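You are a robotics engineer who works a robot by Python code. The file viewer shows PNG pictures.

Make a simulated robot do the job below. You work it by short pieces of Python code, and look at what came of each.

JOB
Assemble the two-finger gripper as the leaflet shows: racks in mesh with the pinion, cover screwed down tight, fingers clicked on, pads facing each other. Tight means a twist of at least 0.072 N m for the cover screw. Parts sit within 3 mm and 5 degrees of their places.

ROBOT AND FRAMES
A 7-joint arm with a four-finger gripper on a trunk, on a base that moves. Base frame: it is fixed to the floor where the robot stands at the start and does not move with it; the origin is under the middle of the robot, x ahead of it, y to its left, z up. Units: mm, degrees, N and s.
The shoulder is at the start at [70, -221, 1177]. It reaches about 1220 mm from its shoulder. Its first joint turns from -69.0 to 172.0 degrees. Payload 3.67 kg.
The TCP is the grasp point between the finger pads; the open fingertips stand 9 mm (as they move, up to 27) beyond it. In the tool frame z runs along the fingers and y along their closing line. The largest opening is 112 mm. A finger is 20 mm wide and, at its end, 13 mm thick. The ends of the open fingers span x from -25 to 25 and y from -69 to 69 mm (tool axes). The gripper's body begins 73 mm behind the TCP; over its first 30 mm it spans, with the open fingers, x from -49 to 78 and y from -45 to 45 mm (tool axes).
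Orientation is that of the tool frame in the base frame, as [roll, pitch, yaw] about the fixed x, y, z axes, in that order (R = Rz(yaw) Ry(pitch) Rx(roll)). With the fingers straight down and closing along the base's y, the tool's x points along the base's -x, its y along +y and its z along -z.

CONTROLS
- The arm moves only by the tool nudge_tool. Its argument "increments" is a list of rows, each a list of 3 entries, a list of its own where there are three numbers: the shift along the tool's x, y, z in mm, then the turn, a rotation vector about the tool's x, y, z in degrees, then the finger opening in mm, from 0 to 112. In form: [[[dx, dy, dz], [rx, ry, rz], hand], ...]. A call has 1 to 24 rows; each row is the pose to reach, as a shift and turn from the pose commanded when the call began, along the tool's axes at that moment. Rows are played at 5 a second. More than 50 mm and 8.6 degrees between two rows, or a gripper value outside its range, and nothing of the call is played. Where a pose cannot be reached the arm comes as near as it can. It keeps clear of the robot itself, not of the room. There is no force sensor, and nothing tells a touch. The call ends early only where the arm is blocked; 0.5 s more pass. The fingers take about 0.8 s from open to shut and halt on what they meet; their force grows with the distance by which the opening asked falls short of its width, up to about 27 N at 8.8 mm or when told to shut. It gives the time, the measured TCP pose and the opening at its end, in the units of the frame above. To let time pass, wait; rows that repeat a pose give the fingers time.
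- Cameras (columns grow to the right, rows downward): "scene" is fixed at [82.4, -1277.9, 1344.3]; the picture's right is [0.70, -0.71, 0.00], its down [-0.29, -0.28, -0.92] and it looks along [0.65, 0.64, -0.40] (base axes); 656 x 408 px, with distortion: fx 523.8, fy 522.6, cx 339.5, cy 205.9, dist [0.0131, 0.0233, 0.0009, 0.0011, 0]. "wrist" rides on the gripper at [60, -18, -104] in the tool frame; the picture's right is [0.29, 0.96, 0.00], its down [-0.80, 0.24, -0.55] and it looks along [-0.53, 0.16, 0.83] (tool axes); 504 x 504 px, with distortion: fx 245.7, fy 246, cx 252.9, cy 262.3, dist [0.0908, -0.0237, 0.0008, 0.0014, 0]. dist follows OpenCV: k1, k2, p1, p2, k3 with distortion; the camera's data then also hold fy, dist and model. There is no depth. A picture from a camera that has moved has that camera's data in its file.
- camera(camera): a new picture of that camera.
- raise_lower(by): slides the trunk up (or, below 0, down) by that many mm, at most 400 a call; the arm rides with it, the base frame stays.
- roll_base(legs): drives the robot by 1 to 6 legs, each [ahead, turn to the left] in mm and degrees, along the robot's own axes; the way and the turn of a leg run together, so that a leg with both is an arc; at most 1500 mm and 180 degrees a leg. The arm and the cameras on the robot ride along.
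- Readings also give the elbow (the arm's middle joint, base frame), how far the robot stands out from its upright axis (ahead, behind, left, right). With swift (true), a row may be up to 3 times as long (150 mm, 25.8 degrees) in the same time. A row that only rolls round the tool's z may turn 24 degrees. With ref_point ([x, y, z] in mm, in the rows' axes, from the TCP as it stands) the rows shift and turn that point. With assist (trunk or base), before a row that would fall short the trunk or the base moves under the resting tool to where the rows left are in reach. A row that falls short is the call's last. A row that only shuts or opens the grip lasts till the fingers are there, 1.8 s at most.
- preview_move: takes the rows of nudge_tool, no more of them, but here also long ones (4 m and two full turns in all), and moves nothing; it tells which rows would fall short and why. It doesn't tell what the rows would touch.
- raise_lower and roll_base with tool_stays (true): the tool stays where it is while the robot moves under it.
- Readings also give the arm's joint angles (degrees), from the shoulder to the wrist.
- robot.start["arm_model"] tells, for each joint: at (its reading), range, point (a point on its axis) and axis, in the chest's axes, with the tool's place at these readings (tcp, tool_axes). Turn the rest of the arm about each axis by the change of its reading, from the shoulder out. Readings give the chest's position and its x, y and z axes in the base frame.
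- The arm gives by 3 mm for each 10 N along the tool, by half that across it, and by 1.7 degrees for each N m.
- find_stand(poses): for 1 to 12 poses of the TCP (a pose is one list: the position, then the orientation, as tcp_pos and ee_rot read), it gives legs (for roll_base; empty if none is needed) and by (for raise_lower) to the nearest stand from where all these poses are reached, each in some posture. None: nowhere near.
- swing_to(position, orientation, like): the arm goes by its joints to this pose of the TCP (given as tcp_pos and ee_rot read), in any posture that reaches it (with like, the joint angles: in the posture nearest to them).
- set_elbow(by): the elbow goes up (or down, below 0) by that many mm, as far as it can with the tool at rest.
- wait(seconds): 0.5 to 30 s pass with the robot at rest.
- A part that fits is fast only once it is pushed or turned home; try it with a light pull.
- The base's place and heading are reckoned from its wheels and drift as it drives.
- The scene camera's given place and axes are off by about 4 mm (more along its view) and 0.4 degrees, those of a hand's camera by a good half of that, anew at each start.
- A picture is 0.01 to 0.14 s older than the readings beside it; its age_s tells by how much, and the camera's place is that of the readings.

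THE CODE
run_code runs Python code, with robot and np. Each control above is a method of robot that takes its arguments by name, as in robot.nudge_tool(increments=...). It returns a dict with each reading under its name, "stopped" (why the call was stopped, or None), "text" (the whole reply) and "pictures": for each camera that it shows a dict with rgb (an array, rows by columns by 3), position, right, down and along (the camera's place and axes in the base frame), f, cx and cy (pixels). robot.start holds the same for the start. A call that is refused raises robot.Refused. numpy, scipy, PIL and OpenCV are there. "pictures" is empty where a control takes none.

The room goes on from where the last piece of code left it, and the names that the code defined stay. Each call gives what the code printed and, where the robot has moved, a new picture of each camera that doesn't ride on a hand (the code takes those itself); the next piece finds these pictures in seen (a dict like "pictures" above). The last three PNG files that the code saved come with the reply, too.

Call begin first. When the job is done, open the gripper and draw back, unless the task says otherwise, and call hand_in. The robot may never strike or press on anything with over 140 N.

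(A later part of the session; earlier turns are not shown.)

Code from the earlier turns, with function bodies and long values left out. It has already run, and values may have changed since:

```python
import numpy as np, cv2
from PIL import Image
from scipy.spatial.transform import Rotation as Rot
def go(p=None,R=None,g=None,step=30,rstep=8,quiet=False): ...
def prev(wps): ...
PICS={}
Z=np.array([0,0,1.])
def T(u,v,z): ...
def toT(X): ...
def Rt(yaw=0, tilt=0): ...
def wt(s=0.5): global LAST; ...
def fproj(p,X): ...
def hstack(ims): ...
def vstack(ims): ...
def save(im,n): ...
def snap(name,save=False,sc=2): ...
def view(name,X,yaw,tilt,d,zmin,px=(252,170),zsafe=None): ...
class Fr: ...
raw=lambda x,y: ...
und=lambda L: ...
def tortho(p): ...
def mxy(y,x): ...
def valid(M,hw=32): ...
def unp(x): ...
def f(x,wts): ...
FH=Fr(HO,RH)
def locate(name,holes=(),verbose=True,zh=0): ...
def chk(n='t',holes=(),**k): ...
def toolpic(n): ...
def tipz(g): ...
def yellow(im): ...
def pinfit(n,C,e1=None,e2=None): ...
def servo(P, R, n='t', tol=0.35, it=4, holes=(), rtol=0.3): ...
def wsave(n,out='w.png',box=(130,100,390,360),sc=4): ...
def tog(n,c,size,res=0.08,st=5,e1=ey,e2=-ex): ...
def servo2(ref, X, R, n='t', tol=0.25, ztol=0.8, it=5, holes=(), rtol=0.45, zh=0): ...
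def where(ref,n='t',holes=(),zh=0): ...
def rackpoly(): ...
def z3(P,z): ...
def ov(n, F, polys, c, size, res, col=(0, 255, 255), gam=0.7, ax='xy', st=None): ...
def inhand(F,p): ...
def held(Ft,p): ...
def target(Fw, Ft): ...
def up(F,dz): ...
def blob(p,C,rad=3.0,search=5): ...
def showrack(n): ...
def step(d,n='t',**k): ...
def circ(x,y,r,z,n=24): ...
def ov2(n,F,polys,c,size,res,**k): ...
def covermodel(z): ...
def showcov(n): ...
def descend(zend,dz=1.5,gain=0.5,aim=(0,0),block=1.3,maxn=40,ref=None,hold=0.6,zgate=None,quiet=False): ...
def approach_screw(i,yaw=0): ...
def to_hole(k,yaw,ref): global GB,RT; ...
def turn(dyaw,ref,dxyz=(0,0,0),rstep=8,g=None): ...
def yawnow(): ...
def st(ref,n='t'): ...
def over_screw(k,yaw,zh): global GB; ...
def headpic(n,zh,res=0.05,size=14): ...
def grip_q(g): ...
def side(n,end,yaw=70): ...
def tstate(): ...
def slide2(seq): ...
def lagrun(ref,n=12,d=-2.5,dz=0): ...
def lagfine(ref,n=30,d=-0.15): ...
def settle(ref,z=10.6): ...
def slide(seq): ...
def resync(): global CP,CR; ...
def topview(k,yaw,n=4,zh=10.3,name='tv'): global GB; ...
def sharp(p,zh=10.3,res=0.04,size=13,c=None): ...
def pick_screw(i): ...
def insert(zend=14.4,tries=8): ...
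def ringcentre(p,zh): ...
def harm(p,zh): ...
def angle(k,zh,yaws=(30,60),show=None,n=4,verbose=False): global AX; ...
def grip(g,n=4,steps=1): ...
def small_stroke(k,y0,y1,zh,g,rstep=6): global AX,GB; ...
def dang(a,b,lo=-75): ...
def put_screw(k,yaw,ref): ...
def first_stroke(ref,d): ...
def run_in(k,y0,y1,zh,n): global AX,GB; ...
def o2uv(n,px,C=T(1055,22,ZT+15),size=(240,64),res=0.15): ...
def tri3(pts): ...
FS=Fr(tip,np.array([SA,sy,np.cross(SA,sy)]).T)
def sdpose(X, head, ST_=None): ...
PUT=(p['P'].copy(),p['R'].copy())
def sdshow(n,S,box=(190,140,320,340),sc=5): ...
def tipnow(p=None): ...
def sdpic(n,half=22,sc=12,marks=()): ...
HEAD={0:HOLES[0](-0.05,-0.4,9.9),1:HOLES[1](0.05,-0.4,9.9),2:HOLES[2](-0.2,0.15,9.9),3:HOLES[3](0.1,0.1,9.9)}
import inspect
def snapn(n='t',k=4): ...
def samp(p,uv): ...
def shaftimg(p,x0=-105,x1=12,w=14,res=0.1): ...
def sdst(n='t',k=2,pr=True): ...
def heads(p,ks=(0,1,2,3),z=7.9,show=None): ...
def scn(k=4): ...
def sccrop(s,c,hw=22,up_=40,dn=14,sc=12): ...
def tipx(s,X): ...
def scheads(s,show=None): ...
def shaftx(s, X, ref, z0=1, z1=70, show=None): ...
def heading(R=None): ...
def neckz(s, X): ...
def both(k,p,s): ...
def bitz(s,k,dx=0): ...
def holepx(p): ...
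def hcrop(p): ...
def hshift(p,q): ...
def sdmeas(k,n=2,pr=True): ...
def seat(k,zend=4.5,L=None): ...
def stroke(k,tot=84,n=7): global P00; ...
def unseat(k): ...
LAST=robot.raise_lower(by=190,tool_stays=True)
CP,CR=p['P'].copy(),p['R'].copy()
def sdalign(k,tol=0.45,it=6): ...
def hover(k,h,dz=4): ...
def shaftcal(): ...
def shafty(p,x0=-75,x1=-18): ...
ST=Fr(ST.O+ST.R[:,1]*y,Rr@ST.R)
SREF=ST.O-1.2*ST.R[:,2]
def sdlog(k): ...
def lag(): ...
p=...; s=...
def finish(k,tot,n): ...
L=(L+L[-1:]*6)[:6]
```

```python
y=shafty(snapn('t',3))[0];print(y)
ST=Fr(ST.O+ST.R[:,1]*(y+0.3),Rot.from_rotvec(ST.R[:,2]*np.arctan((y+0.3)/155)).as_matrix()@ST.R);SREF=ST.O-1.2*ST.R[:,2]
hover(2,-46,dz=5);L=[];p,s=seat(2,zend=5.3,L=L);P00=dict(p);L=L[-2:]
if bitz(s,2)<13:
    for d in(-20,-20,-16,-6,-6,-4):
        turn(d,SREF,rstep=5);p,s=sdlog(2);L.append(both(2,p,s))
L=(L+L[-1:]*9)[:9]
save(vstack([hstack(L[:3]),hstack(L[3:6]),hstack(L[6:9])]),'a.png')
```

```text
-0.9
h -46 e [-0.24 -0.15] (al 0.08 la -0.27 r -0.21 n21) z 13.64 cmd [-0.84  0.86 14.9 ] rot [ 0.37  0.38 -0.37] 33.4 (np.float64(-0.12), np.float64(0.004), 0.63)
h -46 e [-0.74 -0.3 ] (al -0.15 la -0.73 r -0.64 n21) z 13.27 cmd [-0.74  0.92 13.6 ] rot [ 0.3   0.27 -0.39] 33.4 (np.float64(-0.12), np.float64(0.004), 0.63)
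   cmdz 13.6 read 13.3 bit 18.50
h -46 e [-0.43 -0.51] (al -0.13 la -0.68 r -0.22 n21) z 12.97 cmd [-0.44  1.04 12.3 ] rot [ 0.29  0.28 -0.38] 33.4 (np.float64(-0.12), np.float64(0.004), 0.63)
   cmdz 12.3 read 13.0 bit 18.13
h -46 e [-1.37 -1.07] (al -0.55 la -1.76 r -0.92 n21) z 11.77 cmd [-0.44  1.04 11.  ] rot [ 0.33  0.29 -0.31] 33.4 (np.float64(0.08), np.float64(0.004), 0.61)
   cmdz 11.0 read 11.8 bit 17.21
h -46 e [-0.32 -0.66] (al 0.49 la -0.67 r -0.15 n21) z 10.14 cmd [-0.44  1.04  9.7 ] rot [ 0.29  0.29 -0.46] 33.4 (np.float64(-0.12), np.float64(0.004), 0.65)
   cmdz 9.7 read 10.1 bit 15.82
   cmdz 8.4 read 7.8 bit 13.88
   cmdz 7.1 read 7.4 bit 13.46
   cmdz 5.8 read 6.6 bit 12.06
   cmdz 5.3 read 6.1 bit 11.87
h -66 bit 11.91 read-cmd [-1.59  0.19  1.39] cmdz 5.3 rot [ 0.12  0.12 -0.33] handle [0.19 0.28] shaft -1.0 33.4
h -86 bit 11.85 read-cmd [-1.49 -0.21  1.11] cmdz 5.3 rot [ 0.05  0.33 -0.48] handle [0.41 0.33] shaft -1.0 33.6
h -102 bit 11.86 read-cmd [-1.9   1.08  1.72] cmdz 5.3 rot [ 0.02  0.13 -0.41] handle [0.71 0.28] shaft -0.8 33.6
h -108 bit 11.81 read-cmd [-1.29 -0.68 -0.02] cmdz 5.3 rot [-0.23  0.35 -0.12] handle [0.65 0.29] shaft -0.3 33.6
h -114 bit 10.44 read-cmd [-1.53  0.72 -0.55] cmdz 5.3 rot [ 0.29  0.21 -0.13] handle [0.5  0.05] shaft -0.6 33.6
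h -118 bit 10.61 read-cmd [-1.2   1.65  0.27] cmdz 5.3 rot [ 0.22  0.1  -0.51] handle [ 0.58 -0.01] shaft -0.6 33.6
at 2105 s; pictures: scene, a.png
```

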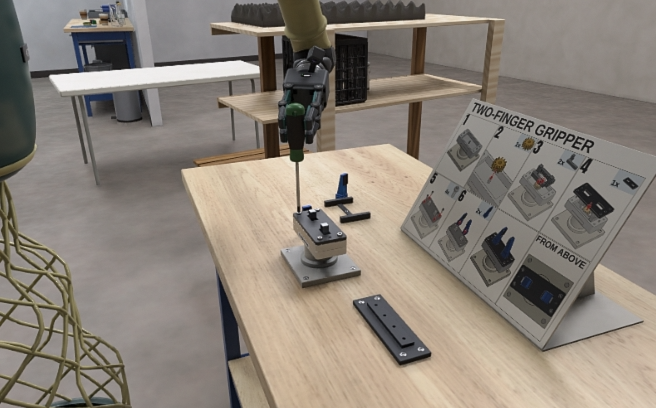

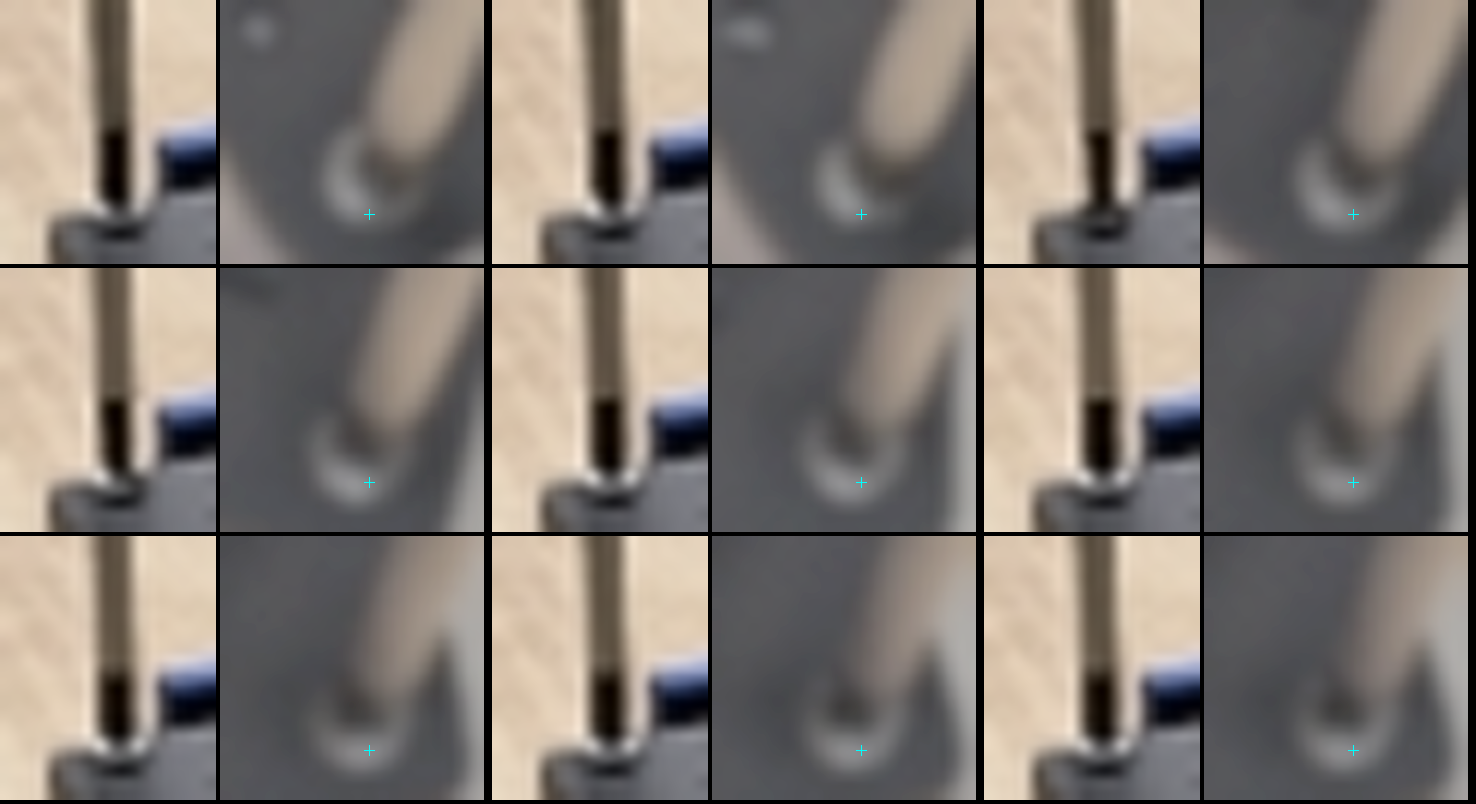

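```python
prev([sdpose(HEAD[2]-Z*6,-146)])
L=finish(2,20,3);L=(L+L[-1:]*6)[:6];print(LAST['joint angles'])
save(vstack([hstack(L[:3]),hstack(L[3:6])]),'a.png')
```

```text
every row is in reach
h -118 bit 10.57 read-cmd [-1.23  1.38  2.24] cmdz 3.3 rot [ 0.11  0.17 -0.37] handle [-0.01  0.02] shaft -0.6 33.6
h -125 bit 10.93 read-cmd [-1.65  0.17  2.15] cmdz 3.3 rot [-0.19  0.13  0.14] handle [ 0.02 -0.19] shaft -1.4 33.6
h -131 bit 10.96 read-cmd [-1.75  1.04  1.47] cmdz 3.3 rot [-0.13  0.21  0.29] handle [ 0.53 -0.01] shaft -0.8 33.6
h -138 bit 10.66 read-cmd [-1.11  0.98  1.69] cmdz 3.3 rot [-0.01  0.25  0.42] handle [ 0.13 -0.5 ] shaft -0.9 33.2
loaded [0.18 0.37 0.25 0.29 0.43] -144.0
h -144 bit 10.70 read-cmd [-1.21  0.85  2.61] cmdz 3.3 rot [-0.03  0.38  0.43] handle [ 0.28 -0.34] shaft -2.9 33.2
h -142 bit 19.76 read-cmd [-2.41  0.18  0.14] cmdz 14.3 rot [-0.04  0.32 -0.21] handle [ 0.18 -0.59] shaft -2.2 33.2
free [-0.1   0.34 -0.35 -0.14  0.06] -144.0
twist 0.2020142009759552
[121.8, 8.1, 15.7, 92.1, -38.9, -103.1, -5.9]
at 2117 s; pictures: scene, a.png
```

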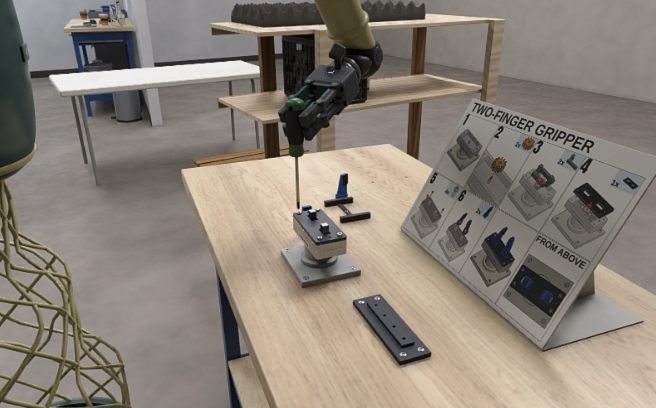

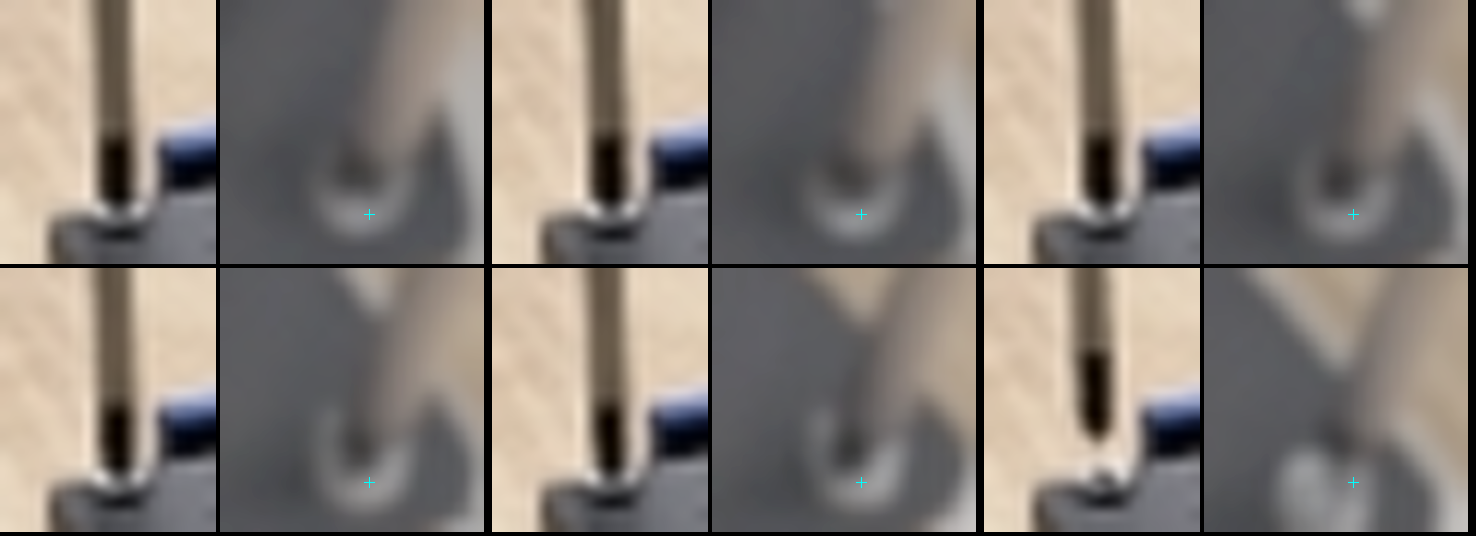

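```python
go(CP+Z*30,step=10,quiet=True);turn(-85-heading(),SREF,rstep=7)
go(*sdpose(FH(0,0,80),-85),step=20)
LAST=robot.raise_lower(by=1177.6-LAST['chest position'][2],tool_stays=True);print(LAST['text'])
p=snap('t',True);print(p['P']-CP,np.degrees(Rot.from_matrix(p['R']@CR.T).as_rotvec()))
print('PUT',toT(PUT[0]),np.degrees(toT(Rot.from_matrix(PUT[1]@Rt(0,0).T).as_rotvec())),'FS',toT(FS.O),toT(FS.R[:,0]))
prev([(T(850,-250,1200),Rt(95,0)),(T(860,-150,1190),Rt(0,0)),(PUT[0]+Z*150,PUT[1]),PUT])
print('in hand then',inhand(FS,{'P':PUT[0],'R':PUT[1]}).O,inhand(FS,{'P':PUT[0],'R':PUT[1]}).R[:,0],'now',ST.O,ST.R[:,0])
```

```text
tcp [ 662.8 -642.5 1184.8] err [ 1.32 -0.09 -0.08] rot err [0.1  0.27 0.01] gap 33.2 q [138.7, 2.8, 13.8, 120.2, -82.7, -80.8, -20.8]
t: 2125.0
tcp_pos: [661.1, -642.4, 1185.6]
ee_rot: [176.1, -67.7, -104.2]
finger_gap: 33.2
joint angles: [153.7, 5.9, 16.0, 119.7, -78.5, -85.8, -36.0]
elbow: [404.6, -463.5, 1627.0]
trunk travel left (down, up): [-626.0, 214.0]
robot x, y, heading: [206.1, -90.5, -23.3]
stands out: [679.0, 280.0, 300.0, 367.0]
chest position: [206.5, -87.9, 1178.5]
chest axes: [[0.9185, -0.3954, -0.0001], [0.3954, 0.9185, 0.0004], [-0.0001, -0.0004, 1.0]]
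[-1.21 -0.19  0.4 ] [ 0.14  0.28 -0.01]
PUT [999.24  27.74 895.55] [ -1.21 -19.27  -6.02] FS [1164.9   10.7  867.7] [ 0.99 -0.1  -0.05]
every row is in reach
in hand then [-147.98    0.77   81.3 ] [-0.93  0.    0.38] now [-148.52   -2.77   81.54] [-0.93 -0.02  0.38]
at 2125 s; pictures: scene, t.png
```

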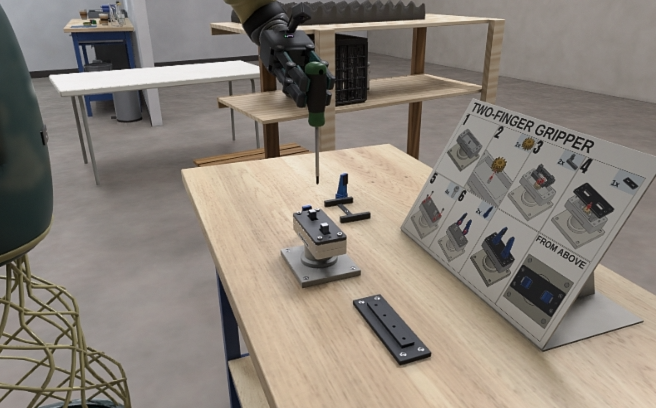

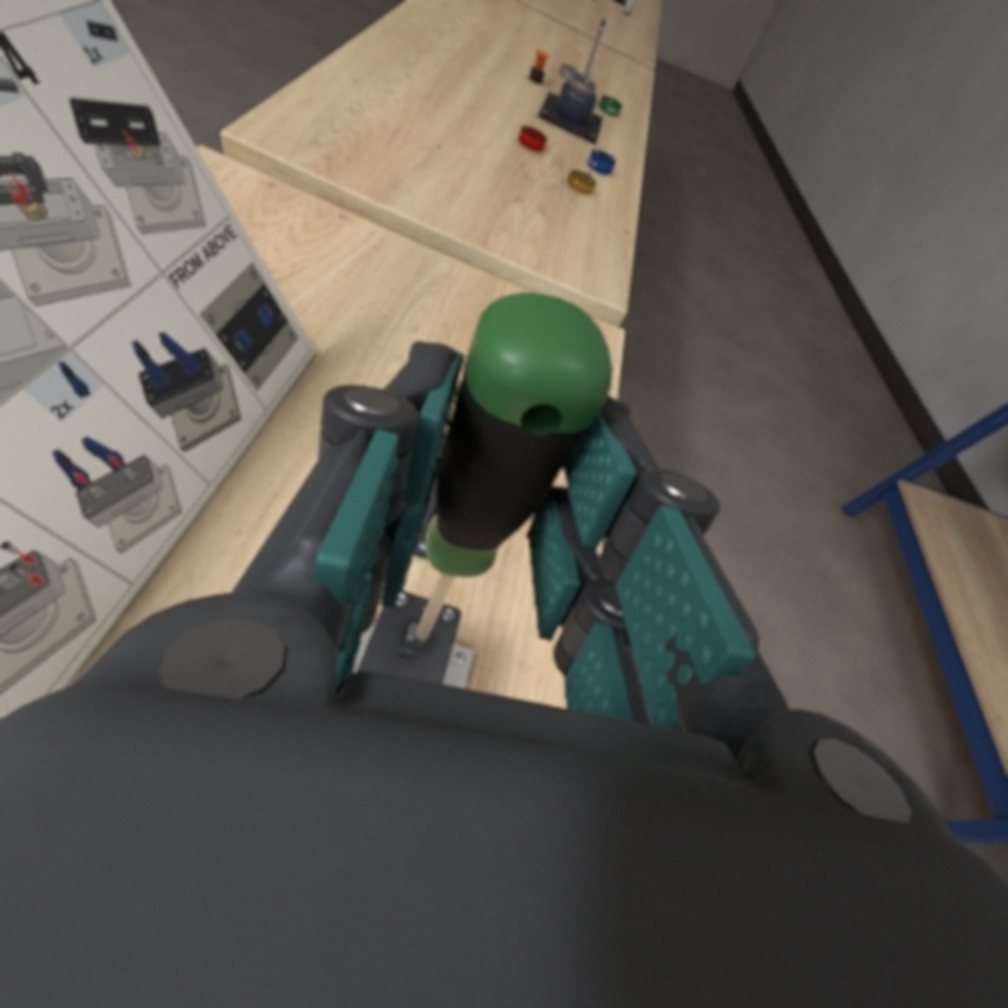

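```python
go(T(850,-250,1200),Rt(95,0),step=25,rstep=6)
go(T(860,-150,1190),Rt(0,0),step=25,rstep=7)
go(PUT[0]+Z*160,PUT[1],step=25,rstep=6)
go(PUT[0]+Z*40,PUT[1],step=20)
p=chk('t');print(toT(p['P']-CP),np.degrees(toT(Rot.from_matrix(p['R']@CR.T).as_rotvec())));Image.fromarray(p['rgb']).resize((1008,1008),Image.BICUBIC).save('t.png')
```

```text
tcp [ 685.1 -561.8 1200.3] err [0.35 0.45 0.3 ] rot err [ 0.13  0.06 -0.3 ] gap 33.2 q [157.2, 38.4, 31.3, 113.6, -46.7, -71.4, -53.8]
tcp [ 733.1 -474.  1191.1] err [0.08 0.1  1.1 ] rot err [ 0.43  0.25 -0.1 ] gap 33.2 q [162.1, 12.4, 18.6, 112.1, -20.1, -56.3, 26.0]
tcp [ 931.2 -365.5 1056.2] err [ 0.55 -0.6   0.65] rot err [ 0.34  0.03 -0.26] gap 33.2 q [147.4, -12.4, 18.8, 101.3, -19.1, -28.5, 44.0]
tcp [ 930.2 -365.7  935.5] err [-0.45 -0.8  -0.05] rot err [ 0.4   0.34 -0.19] gap 33.2 q [137.9, -15.3, 16.4, 102.1, -28.8, -18.9, 54.4]
t ties 141 med 0.35 corr [ 0.47 -0.59  0.48] true-cmd [ 0.4  -1.39  0.03] [ 0.24  0.37 -0.21]
[ 0.4  -1.39  0.03] [ 0.24  0.37 -0.21]
at 2135 s; pictures: scene, t.png
```

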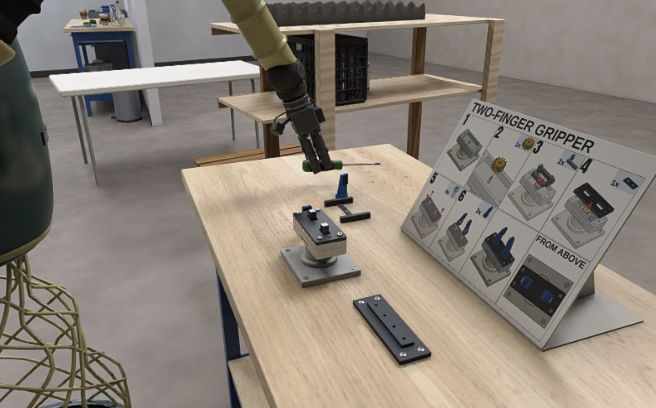

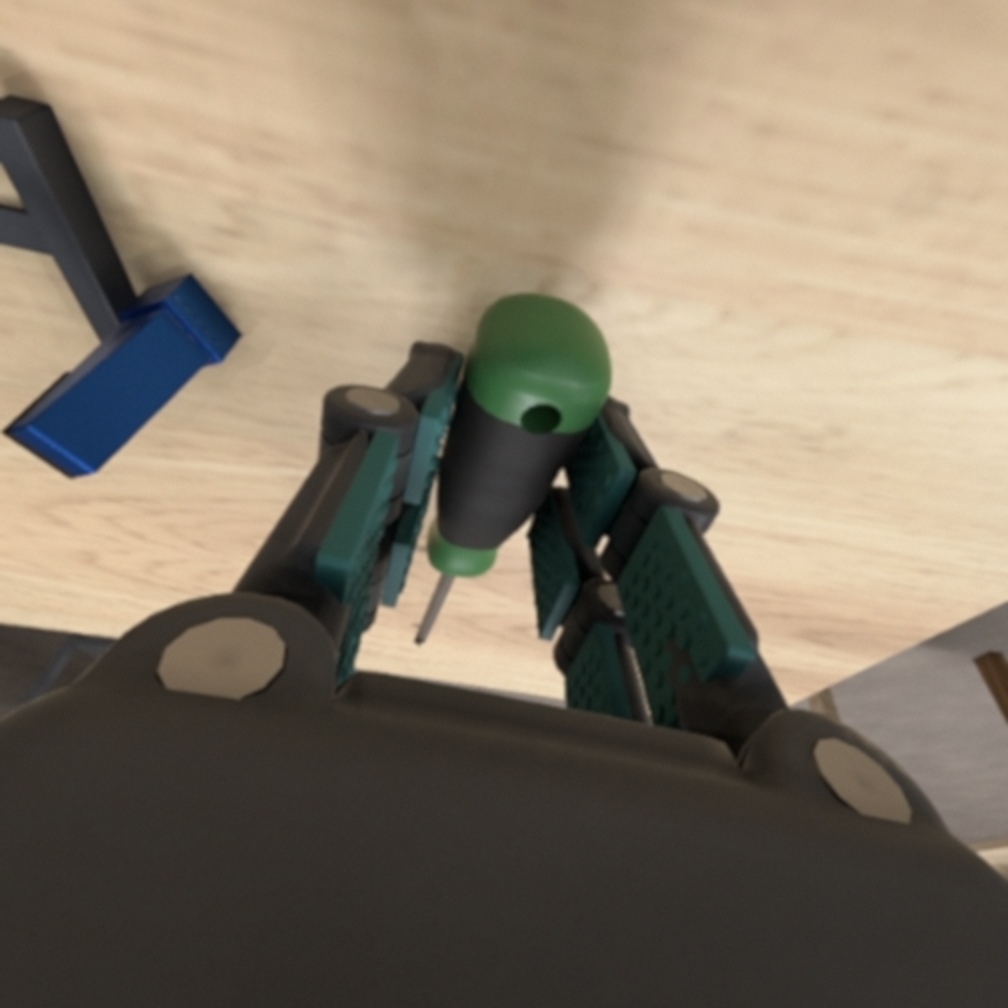

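```python
off=p['P']-CP;off[2]=0
go(PUT[0]-off+Z*8,PUT[1],step=10,quiet=True)
for dz in(5,3.5,2.5,1.5,0.5,-0.3):
    go(PUT[0]-off+Z*dz,step=2,quiet=True);p=chk('t',verbose=False);print(dz,toT(p['P']-PUT[0]).round(2),p['gap'])
    if (p['P']-PUT[0])[2]-dz>1.2:break
Image.fromarray(p['rgb']).resize((1008,1008),Image.BICUBIC).save('t.png')
```

```text
5 [-0.63 -0.11  5.66] 33.2
3.5 [-1.29  0.19  3.77] 33.2
2.5 [-0.49  1.05  3.05] 33.2
1.5 [-1.    1.23  2.51] 33.2
0.5 [-1.47  1.15  1.61] 33.2
-0.3 [-1.23  1.04  0.99] 33.2
at 2140 s; pictures: scene, t.png
```

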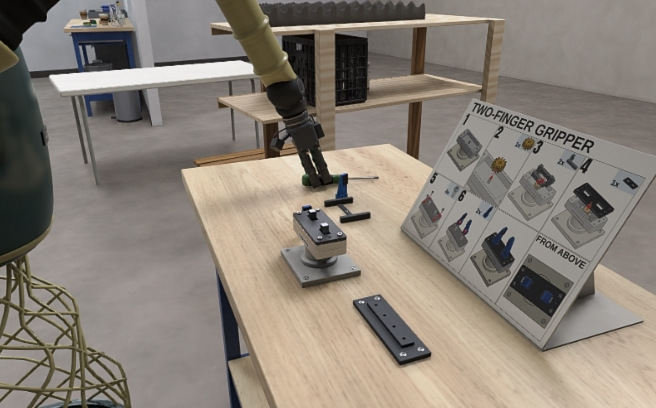

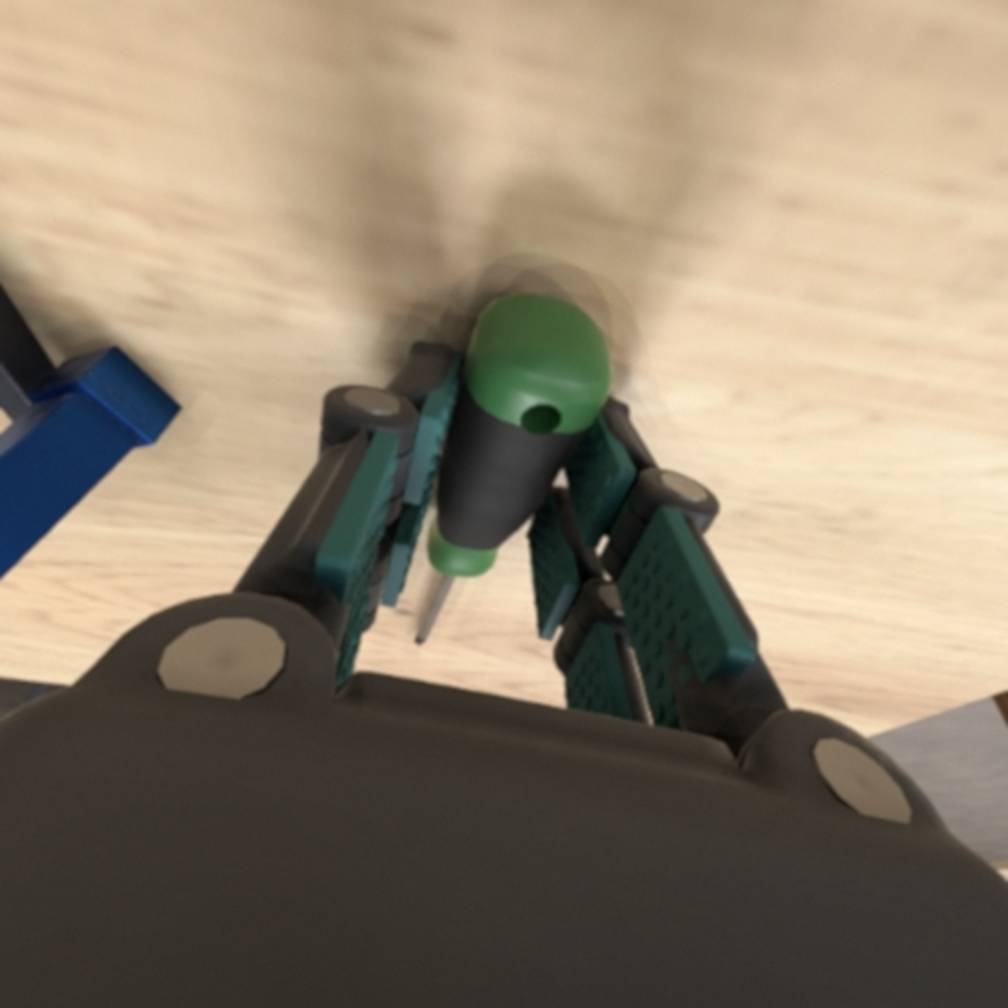

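```python
go(CP-Z*0.8,step=1,quiet=True);p=chk('t',verbose=False);print(toT(p['P']-PUT[0]).round(2))
print(grip(36,3,6));print(grip(46,3,3));wt(1.5);a=snap('a')['rgb'];wt(1.0);b=snap('b')['rgb'];print(np.abs(a.astype(int)-b).mean())
go(CP-CR[:,2]*45,step=8,quiet=True);go(CP+Z*60,step=20,quiet=True);wt(1.5);c=chk('c')['rgb']
save(hstack([a,b,c]),'a.png')
```

```text
[-1.04  1.    0.41]
36.1
45.9
23.860794858066683
c ties 210 med 0.41 corr [-0.35 -0.89 -0.04] true-cmd [ 0.46 -0.21  0.08] [ 0.29  0.34 -0.17]
at 2151 s; pictures: scene, a.png
```

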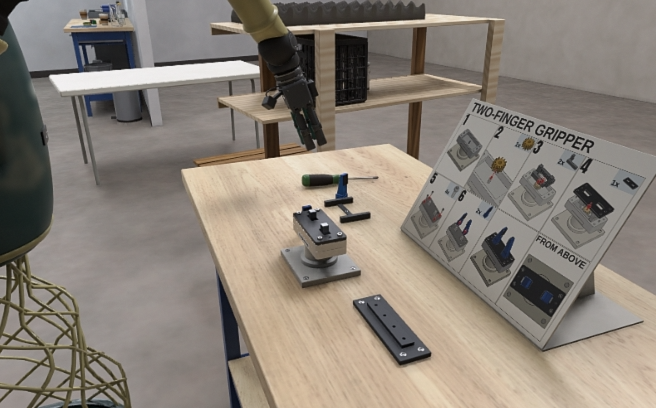

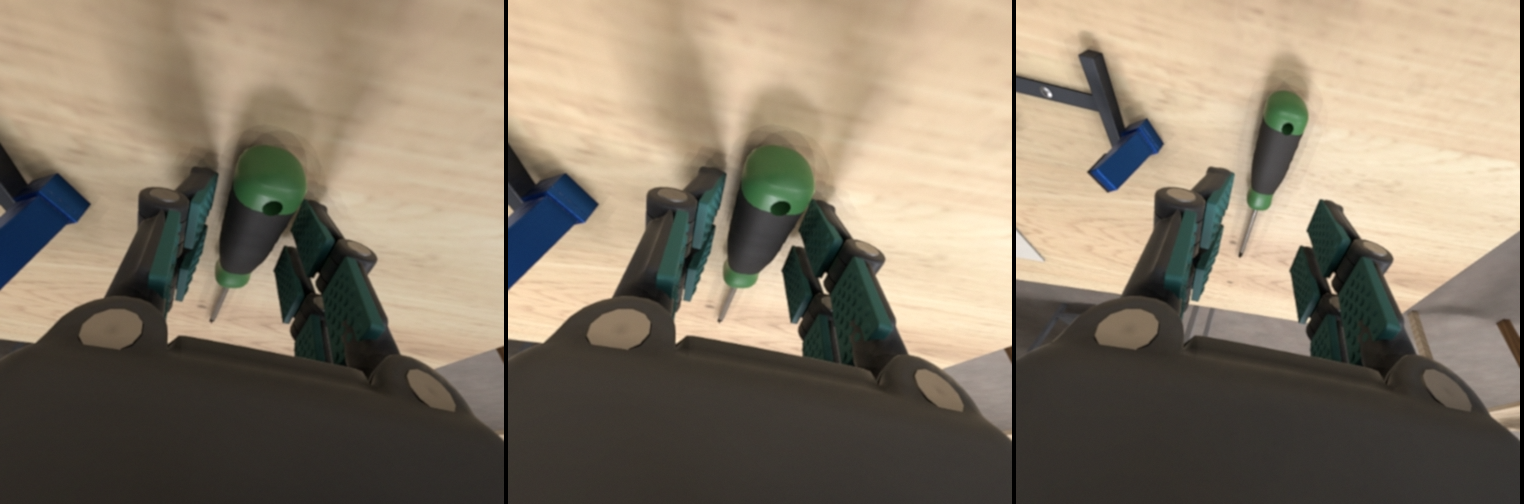

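```python
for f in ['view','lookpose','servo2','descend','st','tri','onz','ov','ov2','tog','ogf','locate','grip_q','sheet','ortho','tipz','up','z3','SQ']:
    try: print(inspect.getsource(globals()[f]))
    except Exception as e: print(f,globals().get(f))
print([k for k in PICS])
save(vstack([hstack([PICS[n]['rgb'] for n in('f10','f11','f12')]),hstack([PICS[n]['rgb'] for n in('f20','f21','f22')])]),'a.png')
```

```text
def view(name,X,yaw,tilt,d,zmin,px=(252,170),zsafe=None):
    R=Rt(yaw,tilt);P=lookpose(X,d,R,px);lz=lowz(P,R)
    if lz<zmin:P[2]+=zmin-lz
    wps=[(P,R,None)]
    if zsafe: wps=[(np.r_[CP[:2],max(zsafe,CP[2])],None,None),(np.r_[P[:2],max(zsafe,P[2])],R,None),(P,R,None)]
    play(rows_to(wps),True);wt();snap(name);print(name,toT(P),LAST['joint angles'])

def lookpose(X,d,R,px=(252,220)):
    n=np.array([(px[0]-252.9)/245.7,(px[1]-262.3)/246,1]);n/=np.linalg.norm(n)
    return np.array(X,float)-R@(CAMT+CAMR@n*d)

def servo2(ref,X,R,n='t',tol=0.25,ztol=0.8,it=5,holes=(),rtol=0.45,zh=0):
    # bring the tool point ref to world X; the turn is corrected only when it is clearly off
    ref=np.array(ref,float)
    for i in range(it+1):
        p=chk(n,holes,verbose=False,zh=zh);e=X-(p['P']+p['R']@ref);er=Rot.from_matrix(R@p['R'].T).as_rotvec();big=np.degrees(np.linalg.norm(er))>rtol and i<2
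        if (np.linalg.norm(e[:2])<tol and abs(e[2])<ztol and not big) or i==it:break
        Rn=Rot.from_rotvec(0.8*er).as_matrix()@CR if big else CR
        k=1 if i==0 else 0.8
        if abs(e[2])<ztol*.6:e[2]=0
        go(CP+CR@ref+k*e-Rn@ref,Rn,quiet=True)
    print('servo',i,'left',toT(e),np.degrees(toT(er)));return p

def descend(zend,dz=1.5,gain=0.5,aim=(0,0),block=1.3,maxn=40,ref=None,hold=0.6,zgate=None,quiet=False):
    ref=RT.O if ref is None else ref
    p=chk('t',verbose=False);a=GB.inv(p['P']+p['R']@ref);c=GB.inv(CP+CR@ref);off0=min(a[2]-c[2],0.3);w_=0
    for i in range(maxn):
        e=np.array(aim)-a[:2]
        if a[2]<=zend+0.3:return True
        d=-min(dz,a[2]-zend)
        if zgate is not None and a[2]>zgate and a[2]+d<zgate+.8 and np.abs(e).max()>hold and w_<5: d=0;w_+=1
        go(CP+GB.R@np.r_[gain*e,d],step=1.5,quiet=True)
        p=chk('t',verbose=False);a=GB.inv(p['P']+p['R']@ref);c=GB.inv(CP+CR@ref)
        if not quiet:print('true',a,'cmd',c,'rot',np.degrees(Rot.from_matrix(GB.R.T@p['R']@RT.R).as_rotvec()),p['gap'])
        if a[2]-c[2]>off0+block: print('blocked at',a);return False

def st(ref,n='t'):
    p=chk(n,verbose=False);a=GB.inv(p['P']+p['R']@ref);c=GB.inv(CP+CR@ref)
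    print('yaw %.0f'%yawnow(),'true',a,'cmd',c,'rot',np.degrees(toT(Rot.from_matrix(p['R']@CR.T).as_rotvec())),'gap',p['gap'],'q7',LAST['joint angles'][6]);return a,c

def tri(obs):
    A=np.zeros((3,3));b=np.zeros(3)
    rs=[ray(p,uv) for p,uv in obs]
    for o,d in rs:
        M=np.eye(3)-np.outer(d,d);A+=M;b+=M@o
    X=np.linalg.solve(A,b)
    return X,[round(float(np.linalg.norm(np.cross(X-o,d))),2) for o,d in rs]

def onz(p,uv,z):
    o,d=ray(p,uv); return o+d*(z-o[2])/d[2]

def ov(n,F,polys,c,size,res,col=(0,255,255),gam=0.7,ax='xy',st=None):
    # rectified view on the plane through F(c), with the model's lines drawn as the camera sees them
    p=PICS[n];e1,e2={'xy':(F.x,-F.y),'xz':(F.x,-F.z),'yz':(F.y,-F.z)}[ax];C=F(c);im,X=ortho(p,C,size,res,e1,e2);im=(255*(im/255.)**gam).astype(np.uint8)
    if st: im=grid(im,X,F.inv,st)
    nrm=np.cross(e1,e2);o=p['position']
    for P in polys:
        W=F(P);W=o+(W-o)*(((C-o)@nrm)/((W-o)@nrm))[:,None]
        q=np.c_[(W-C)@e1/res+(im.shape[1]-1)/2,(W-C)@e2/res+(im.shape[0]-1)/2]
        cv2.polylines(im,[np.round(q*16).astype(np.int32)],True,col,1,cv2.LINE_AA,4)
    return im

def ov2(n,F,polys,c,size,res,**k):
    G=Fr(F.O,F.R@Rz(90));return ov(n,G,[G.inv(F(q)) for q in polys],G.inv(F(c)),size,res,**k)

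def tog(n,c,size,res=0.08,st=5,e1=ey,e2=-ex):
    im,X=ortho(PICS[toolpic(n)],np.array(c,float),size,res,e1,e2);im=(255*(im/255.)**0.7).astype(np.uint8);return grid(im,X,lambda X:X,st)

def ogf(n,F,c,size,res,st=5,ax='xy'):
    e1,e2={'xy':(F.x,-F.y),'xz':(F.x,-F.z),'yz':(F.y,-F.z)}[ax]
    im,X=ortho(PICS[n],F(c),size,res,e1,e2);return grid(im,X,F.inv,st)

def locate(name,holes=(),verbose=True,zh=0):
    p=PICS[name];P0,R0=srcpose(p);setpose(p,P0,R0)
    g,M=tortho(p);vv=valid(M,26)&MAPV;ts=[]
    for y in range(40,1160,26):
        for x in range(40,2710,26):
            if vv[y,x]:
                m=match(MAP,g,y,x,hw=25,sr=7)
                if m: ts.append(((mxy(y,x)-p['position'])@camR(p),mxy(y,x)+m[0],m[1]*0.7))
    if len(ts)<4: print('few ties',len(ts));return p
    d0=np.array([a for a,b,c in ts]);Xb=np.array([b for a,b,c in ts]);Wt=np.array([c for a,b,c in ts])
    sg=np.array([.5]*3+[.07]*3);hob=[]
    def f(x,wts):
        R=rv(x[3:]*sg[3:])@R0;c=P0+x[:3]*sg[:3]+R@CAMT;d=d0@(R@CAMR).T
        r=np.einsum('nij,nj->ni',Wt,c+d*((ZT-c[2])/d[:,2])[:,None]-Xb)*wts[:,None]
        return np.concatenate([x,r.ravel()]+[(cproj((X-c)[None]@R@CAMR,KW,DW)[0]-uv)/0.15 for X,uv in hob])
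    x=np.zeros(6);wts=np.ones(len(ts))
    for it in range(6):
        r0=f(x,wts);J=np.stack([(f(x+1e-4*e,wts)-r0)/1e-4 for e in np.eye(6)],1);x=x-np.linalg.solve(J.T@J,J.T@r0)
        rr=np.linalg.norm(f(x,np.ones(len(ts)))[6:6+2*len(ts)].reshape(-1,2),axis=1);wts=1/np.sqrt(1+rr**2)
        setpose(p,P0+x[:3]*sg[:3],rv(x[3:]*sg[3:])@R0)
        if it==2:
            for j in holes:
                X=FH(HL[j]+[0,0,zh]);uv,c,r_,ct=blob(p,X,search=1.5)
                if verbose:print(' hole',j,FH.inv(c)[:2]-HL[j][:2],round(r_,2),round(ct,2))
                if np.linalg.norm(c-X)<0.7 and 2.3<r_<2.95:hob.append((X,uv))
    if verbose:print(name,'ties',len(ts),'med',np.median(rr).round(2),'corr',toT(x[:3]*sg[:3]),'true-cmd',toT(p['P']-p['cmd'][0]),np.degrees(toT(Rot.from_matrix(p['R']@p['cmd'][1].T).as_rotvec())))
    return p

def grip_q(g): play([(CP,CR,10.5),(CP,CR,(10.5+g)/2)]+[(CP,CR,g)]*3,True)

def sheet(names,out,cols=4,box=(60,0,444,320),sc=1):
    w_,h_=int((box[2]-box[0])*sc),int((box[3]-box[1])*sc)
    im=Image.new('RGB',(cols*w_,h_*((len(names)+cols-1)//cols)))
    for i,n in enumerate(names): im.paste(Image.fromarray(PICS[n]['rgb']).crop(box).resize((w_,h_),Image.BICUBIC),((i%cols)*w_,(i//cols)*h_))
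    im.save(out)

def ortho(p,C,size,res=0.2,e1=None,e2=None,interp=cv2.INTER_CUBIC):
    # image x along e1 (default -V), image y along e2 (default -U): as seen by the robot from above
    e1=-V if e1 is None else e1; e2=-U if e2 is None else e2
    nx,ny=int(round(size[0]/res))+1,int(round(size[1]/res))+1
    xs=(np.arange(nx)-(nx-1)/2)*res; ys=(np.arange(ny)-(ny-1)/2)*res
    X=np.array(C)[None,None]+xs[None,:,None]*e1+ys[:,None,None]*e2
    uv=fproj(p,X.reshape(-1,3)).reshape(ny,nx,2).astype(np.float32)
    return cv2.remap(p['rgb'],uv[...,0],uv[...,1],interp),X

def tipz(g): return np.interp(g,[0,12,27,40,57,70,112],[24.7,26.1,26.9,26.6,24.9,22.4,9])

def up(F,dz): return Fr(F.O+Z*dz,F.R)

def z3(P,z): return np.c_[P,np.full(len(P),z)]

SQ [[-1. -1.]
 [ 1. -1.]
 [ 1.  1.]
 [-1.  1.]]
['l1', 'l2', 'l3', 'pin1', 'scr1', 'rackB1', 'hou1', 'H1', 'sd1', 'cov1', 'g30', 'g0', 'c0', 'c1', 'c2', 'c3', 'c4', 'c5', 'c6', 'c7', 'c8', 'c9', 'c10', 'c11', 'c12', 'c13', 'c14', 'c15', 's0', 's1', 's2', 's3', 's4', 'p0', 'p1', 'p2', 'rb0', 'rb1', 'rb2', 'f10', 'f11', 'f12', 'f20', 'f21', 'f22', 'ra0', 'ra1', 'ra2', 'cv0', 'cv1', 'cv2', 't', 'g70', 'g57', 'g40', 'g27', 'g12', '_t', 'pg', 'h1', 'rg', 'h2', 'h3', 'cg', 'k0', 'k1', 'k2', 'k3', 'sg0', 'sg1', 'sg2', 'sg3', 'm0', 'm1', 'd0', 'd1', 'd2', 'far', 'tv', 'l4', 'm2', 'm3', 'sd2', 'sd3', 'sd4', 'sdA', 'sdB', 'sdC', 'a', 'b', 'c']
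at 2151 s; pictures: a.png
```

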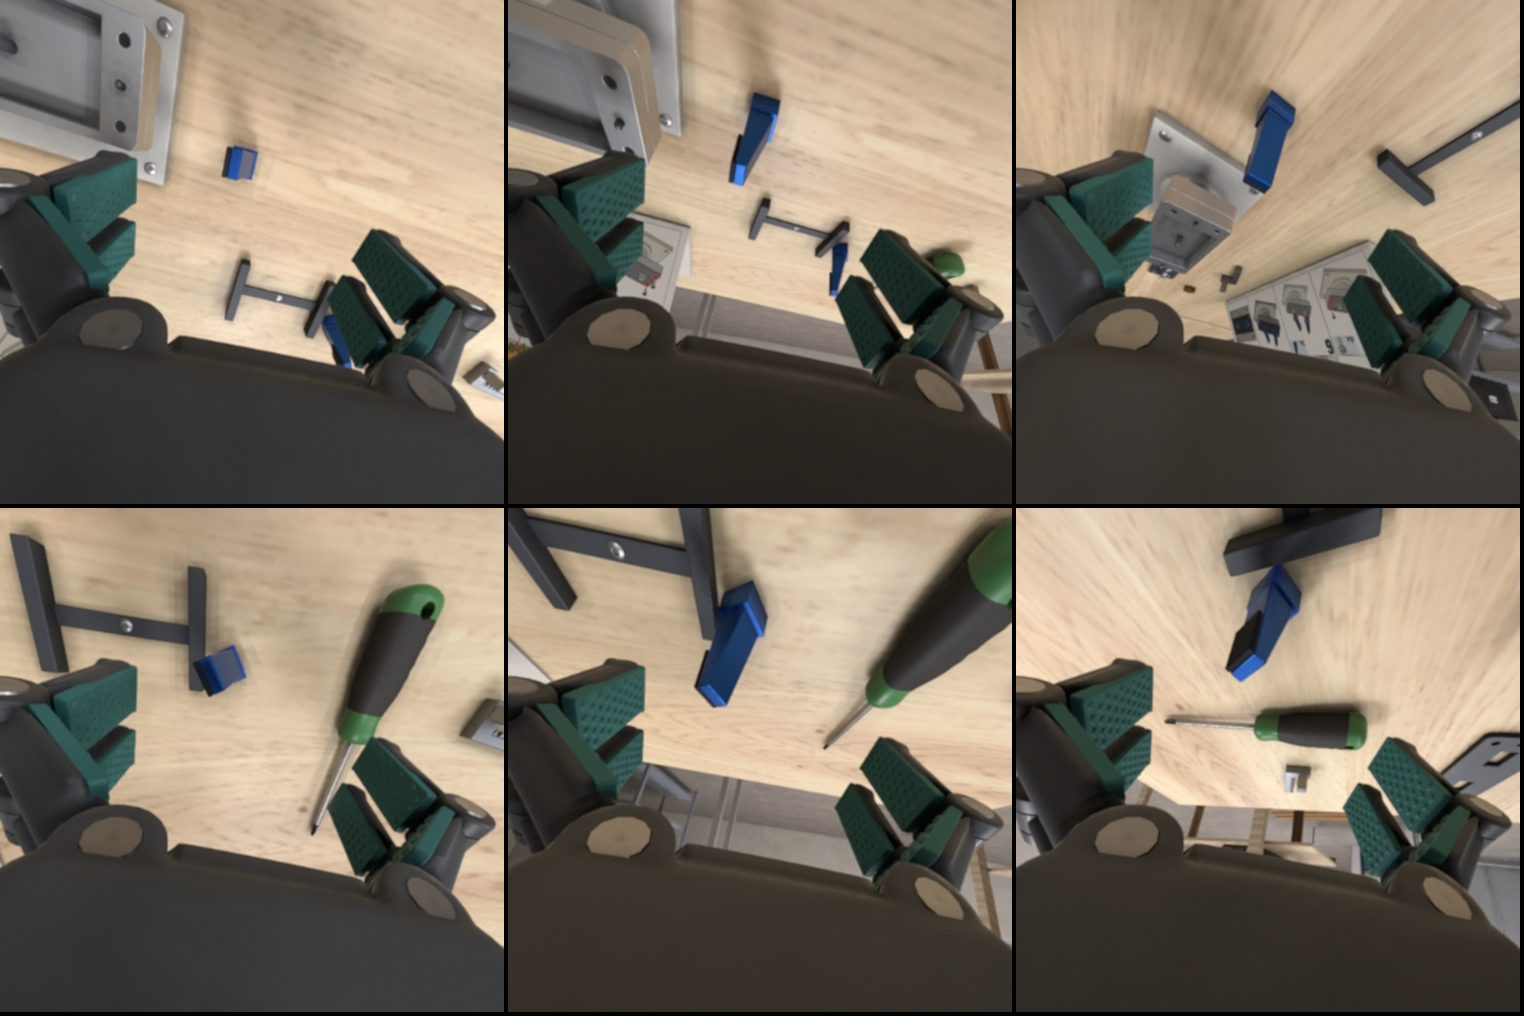

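```python
save(hstack([cv2.resize(PICS[n]['rgb'][:340],None,fx=1.5,fy=1.5,interpolation=cv2.INTER_CUBIC) for n in('l3','l4')]),'l.png')
go(np.r_[CP[:2],1060],g=100,quiet=True)
X=T(880,-222,895);N=[]
for i,(yaw,tilt,px) in enumerate([(0,0,(252,150)),(0,8,(245,250)),(-45,8,(245,250)),(-90,8,(245,250)),(45,8,(245,250)),(90,0,(245,200))]):
    n='F1_%d'%i;view(n,X,yaw,tilt,185,968,px=px,zsafe=1010);locate(n);N.append(n)
save(vstack([hstack([PICS[n]['rgb'][:350] for n in N[:3]]),hstack([PICS[n]['rgb'][:350] for n in N[3:]])]),'a.png')
```

```text
F1_0 [ 912.53 -214.41  978.  ] [142.4, 17.5, 15.1, 112.1, -37.2, -39.6, 32.3]
F1_0 ties 366 med 0.28 corr [0.12 0.56 0.99] true-cmd [-1.34 -0.01  0.28] [ 0.22  0.3  -0.32]
F1_1 [ 841.33 -227.93  981.38] [150.4, 14.1, 8.4, 125.8, -43.1, -24.0, 38.8]
F1_1 ties 342 med 0.3 corr [ 0.43  0.47 -0.42] true-cmd [ 1.87  1.17 -0.86] [ 0.18  0.5  -0.2 ]
F1_2 [ 848.46 -198.85  981.38] [150.5, -0.2, 5.7, 123.5, -21.7, -23.7, 69.5]
F1_2 ties 383 med 0.32 corr [ 0.35 -0.16 -0.19] true-cmd [ 1.21 -0.76  1.74] [ 0.08  0.28 -0.11]
F1_3 [ 874.07 -183.33  981.38] [147.9, -9.6, 2.0, 117.0, -1.3, -31.5, 97.8]
F1_3 ties 298 med 0.35 corr [-0.75  0.15 -0.08] true-cmd [-1.19 -0.47 -0.34] [ 0.14  0.3  -0.2 ]
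F1_4 [ 856.85 -253.54  981.38] [147.0, 32.9, 16.2, 122.5, -56.4, -36.8, -1.4]
F1_4 ties 275 med 0.33 corr [-0.01  0.51  0.2 ] true-cmd [-0.98 -0.78  0.38] [ 0.05  0.33 -0.15]
F1_5 [ 876.68 -221.81  978.  ] [138.8, 33.1, 27.6, 117.1, -60.0, -50.5, -39.7]
F1_5 ties 426 med 0.32 corr [ 0.21  0.14 -0.05] true-cmd [-0.7   1.06  0.71] [ 0.07  0.22 -0.22]
at 2172 s; pictures: scene, l.png, a.png
```

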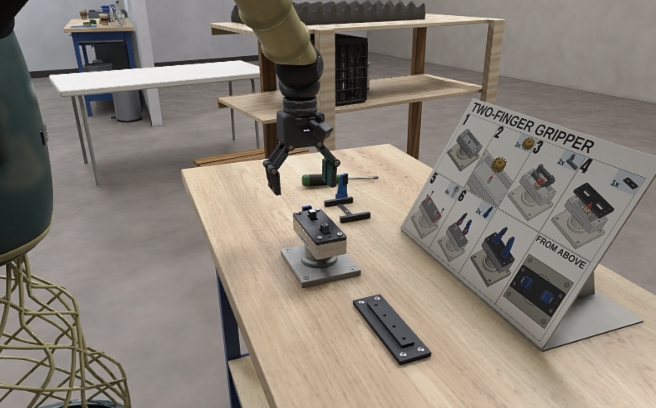

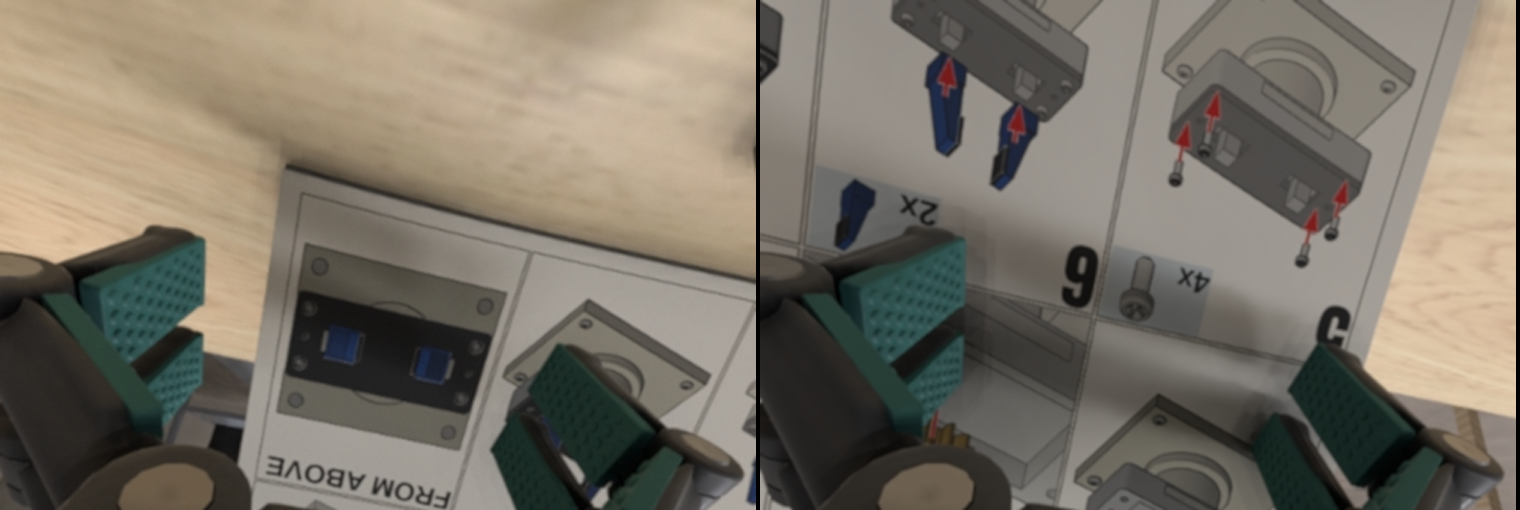

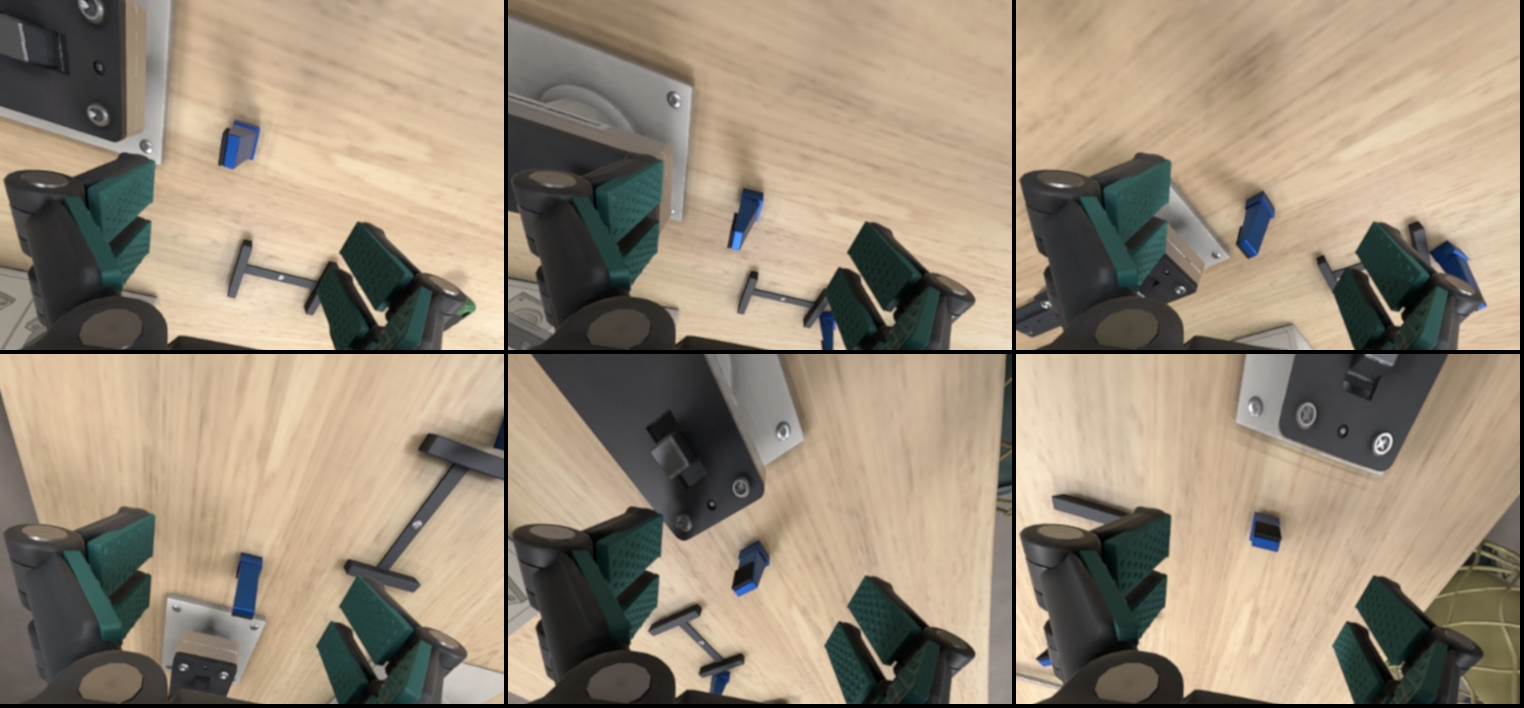

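```python
def zc(n,X,half=48,sc=5):
    p=PICS[n];uv=fproj(p,X)[0];x0,y0=int(uv[0])-half,int(uv[1])-half
    M=np.float32([[sc,0,-(x0-.5)*sc-.5],[0,sc,-(y0-.5)*sc-.5]]);im=cv2.warpAffine(p['rgb'],M,(2*half*sc,2*half*sc),flags=cv2.INTER_CUBIC)
    return (255*(im/255.)**0.6).astype(np.uint8),(x0,y0,sc)
X1=T(880,-222,897);X2=T(1021,-85,897)
save(vstack([hstack([zc(n,X1)[0] for n in('f11','f12','F1_1')]),hstack([zc(n,X2,80,3)[0] for n in('f21','f22','c')])]),'a.png')
save(vstack([hstack([zc(n,X1,40,6)[0] for n in('F1_0','F1_2','F1_3')]),hstack([zc(n,X1,40,6)[0] for n in('F1_4','F1_5','f10')])]),'b.png')
```

```text
at 2172 s; pictures: a.png, b.png
```

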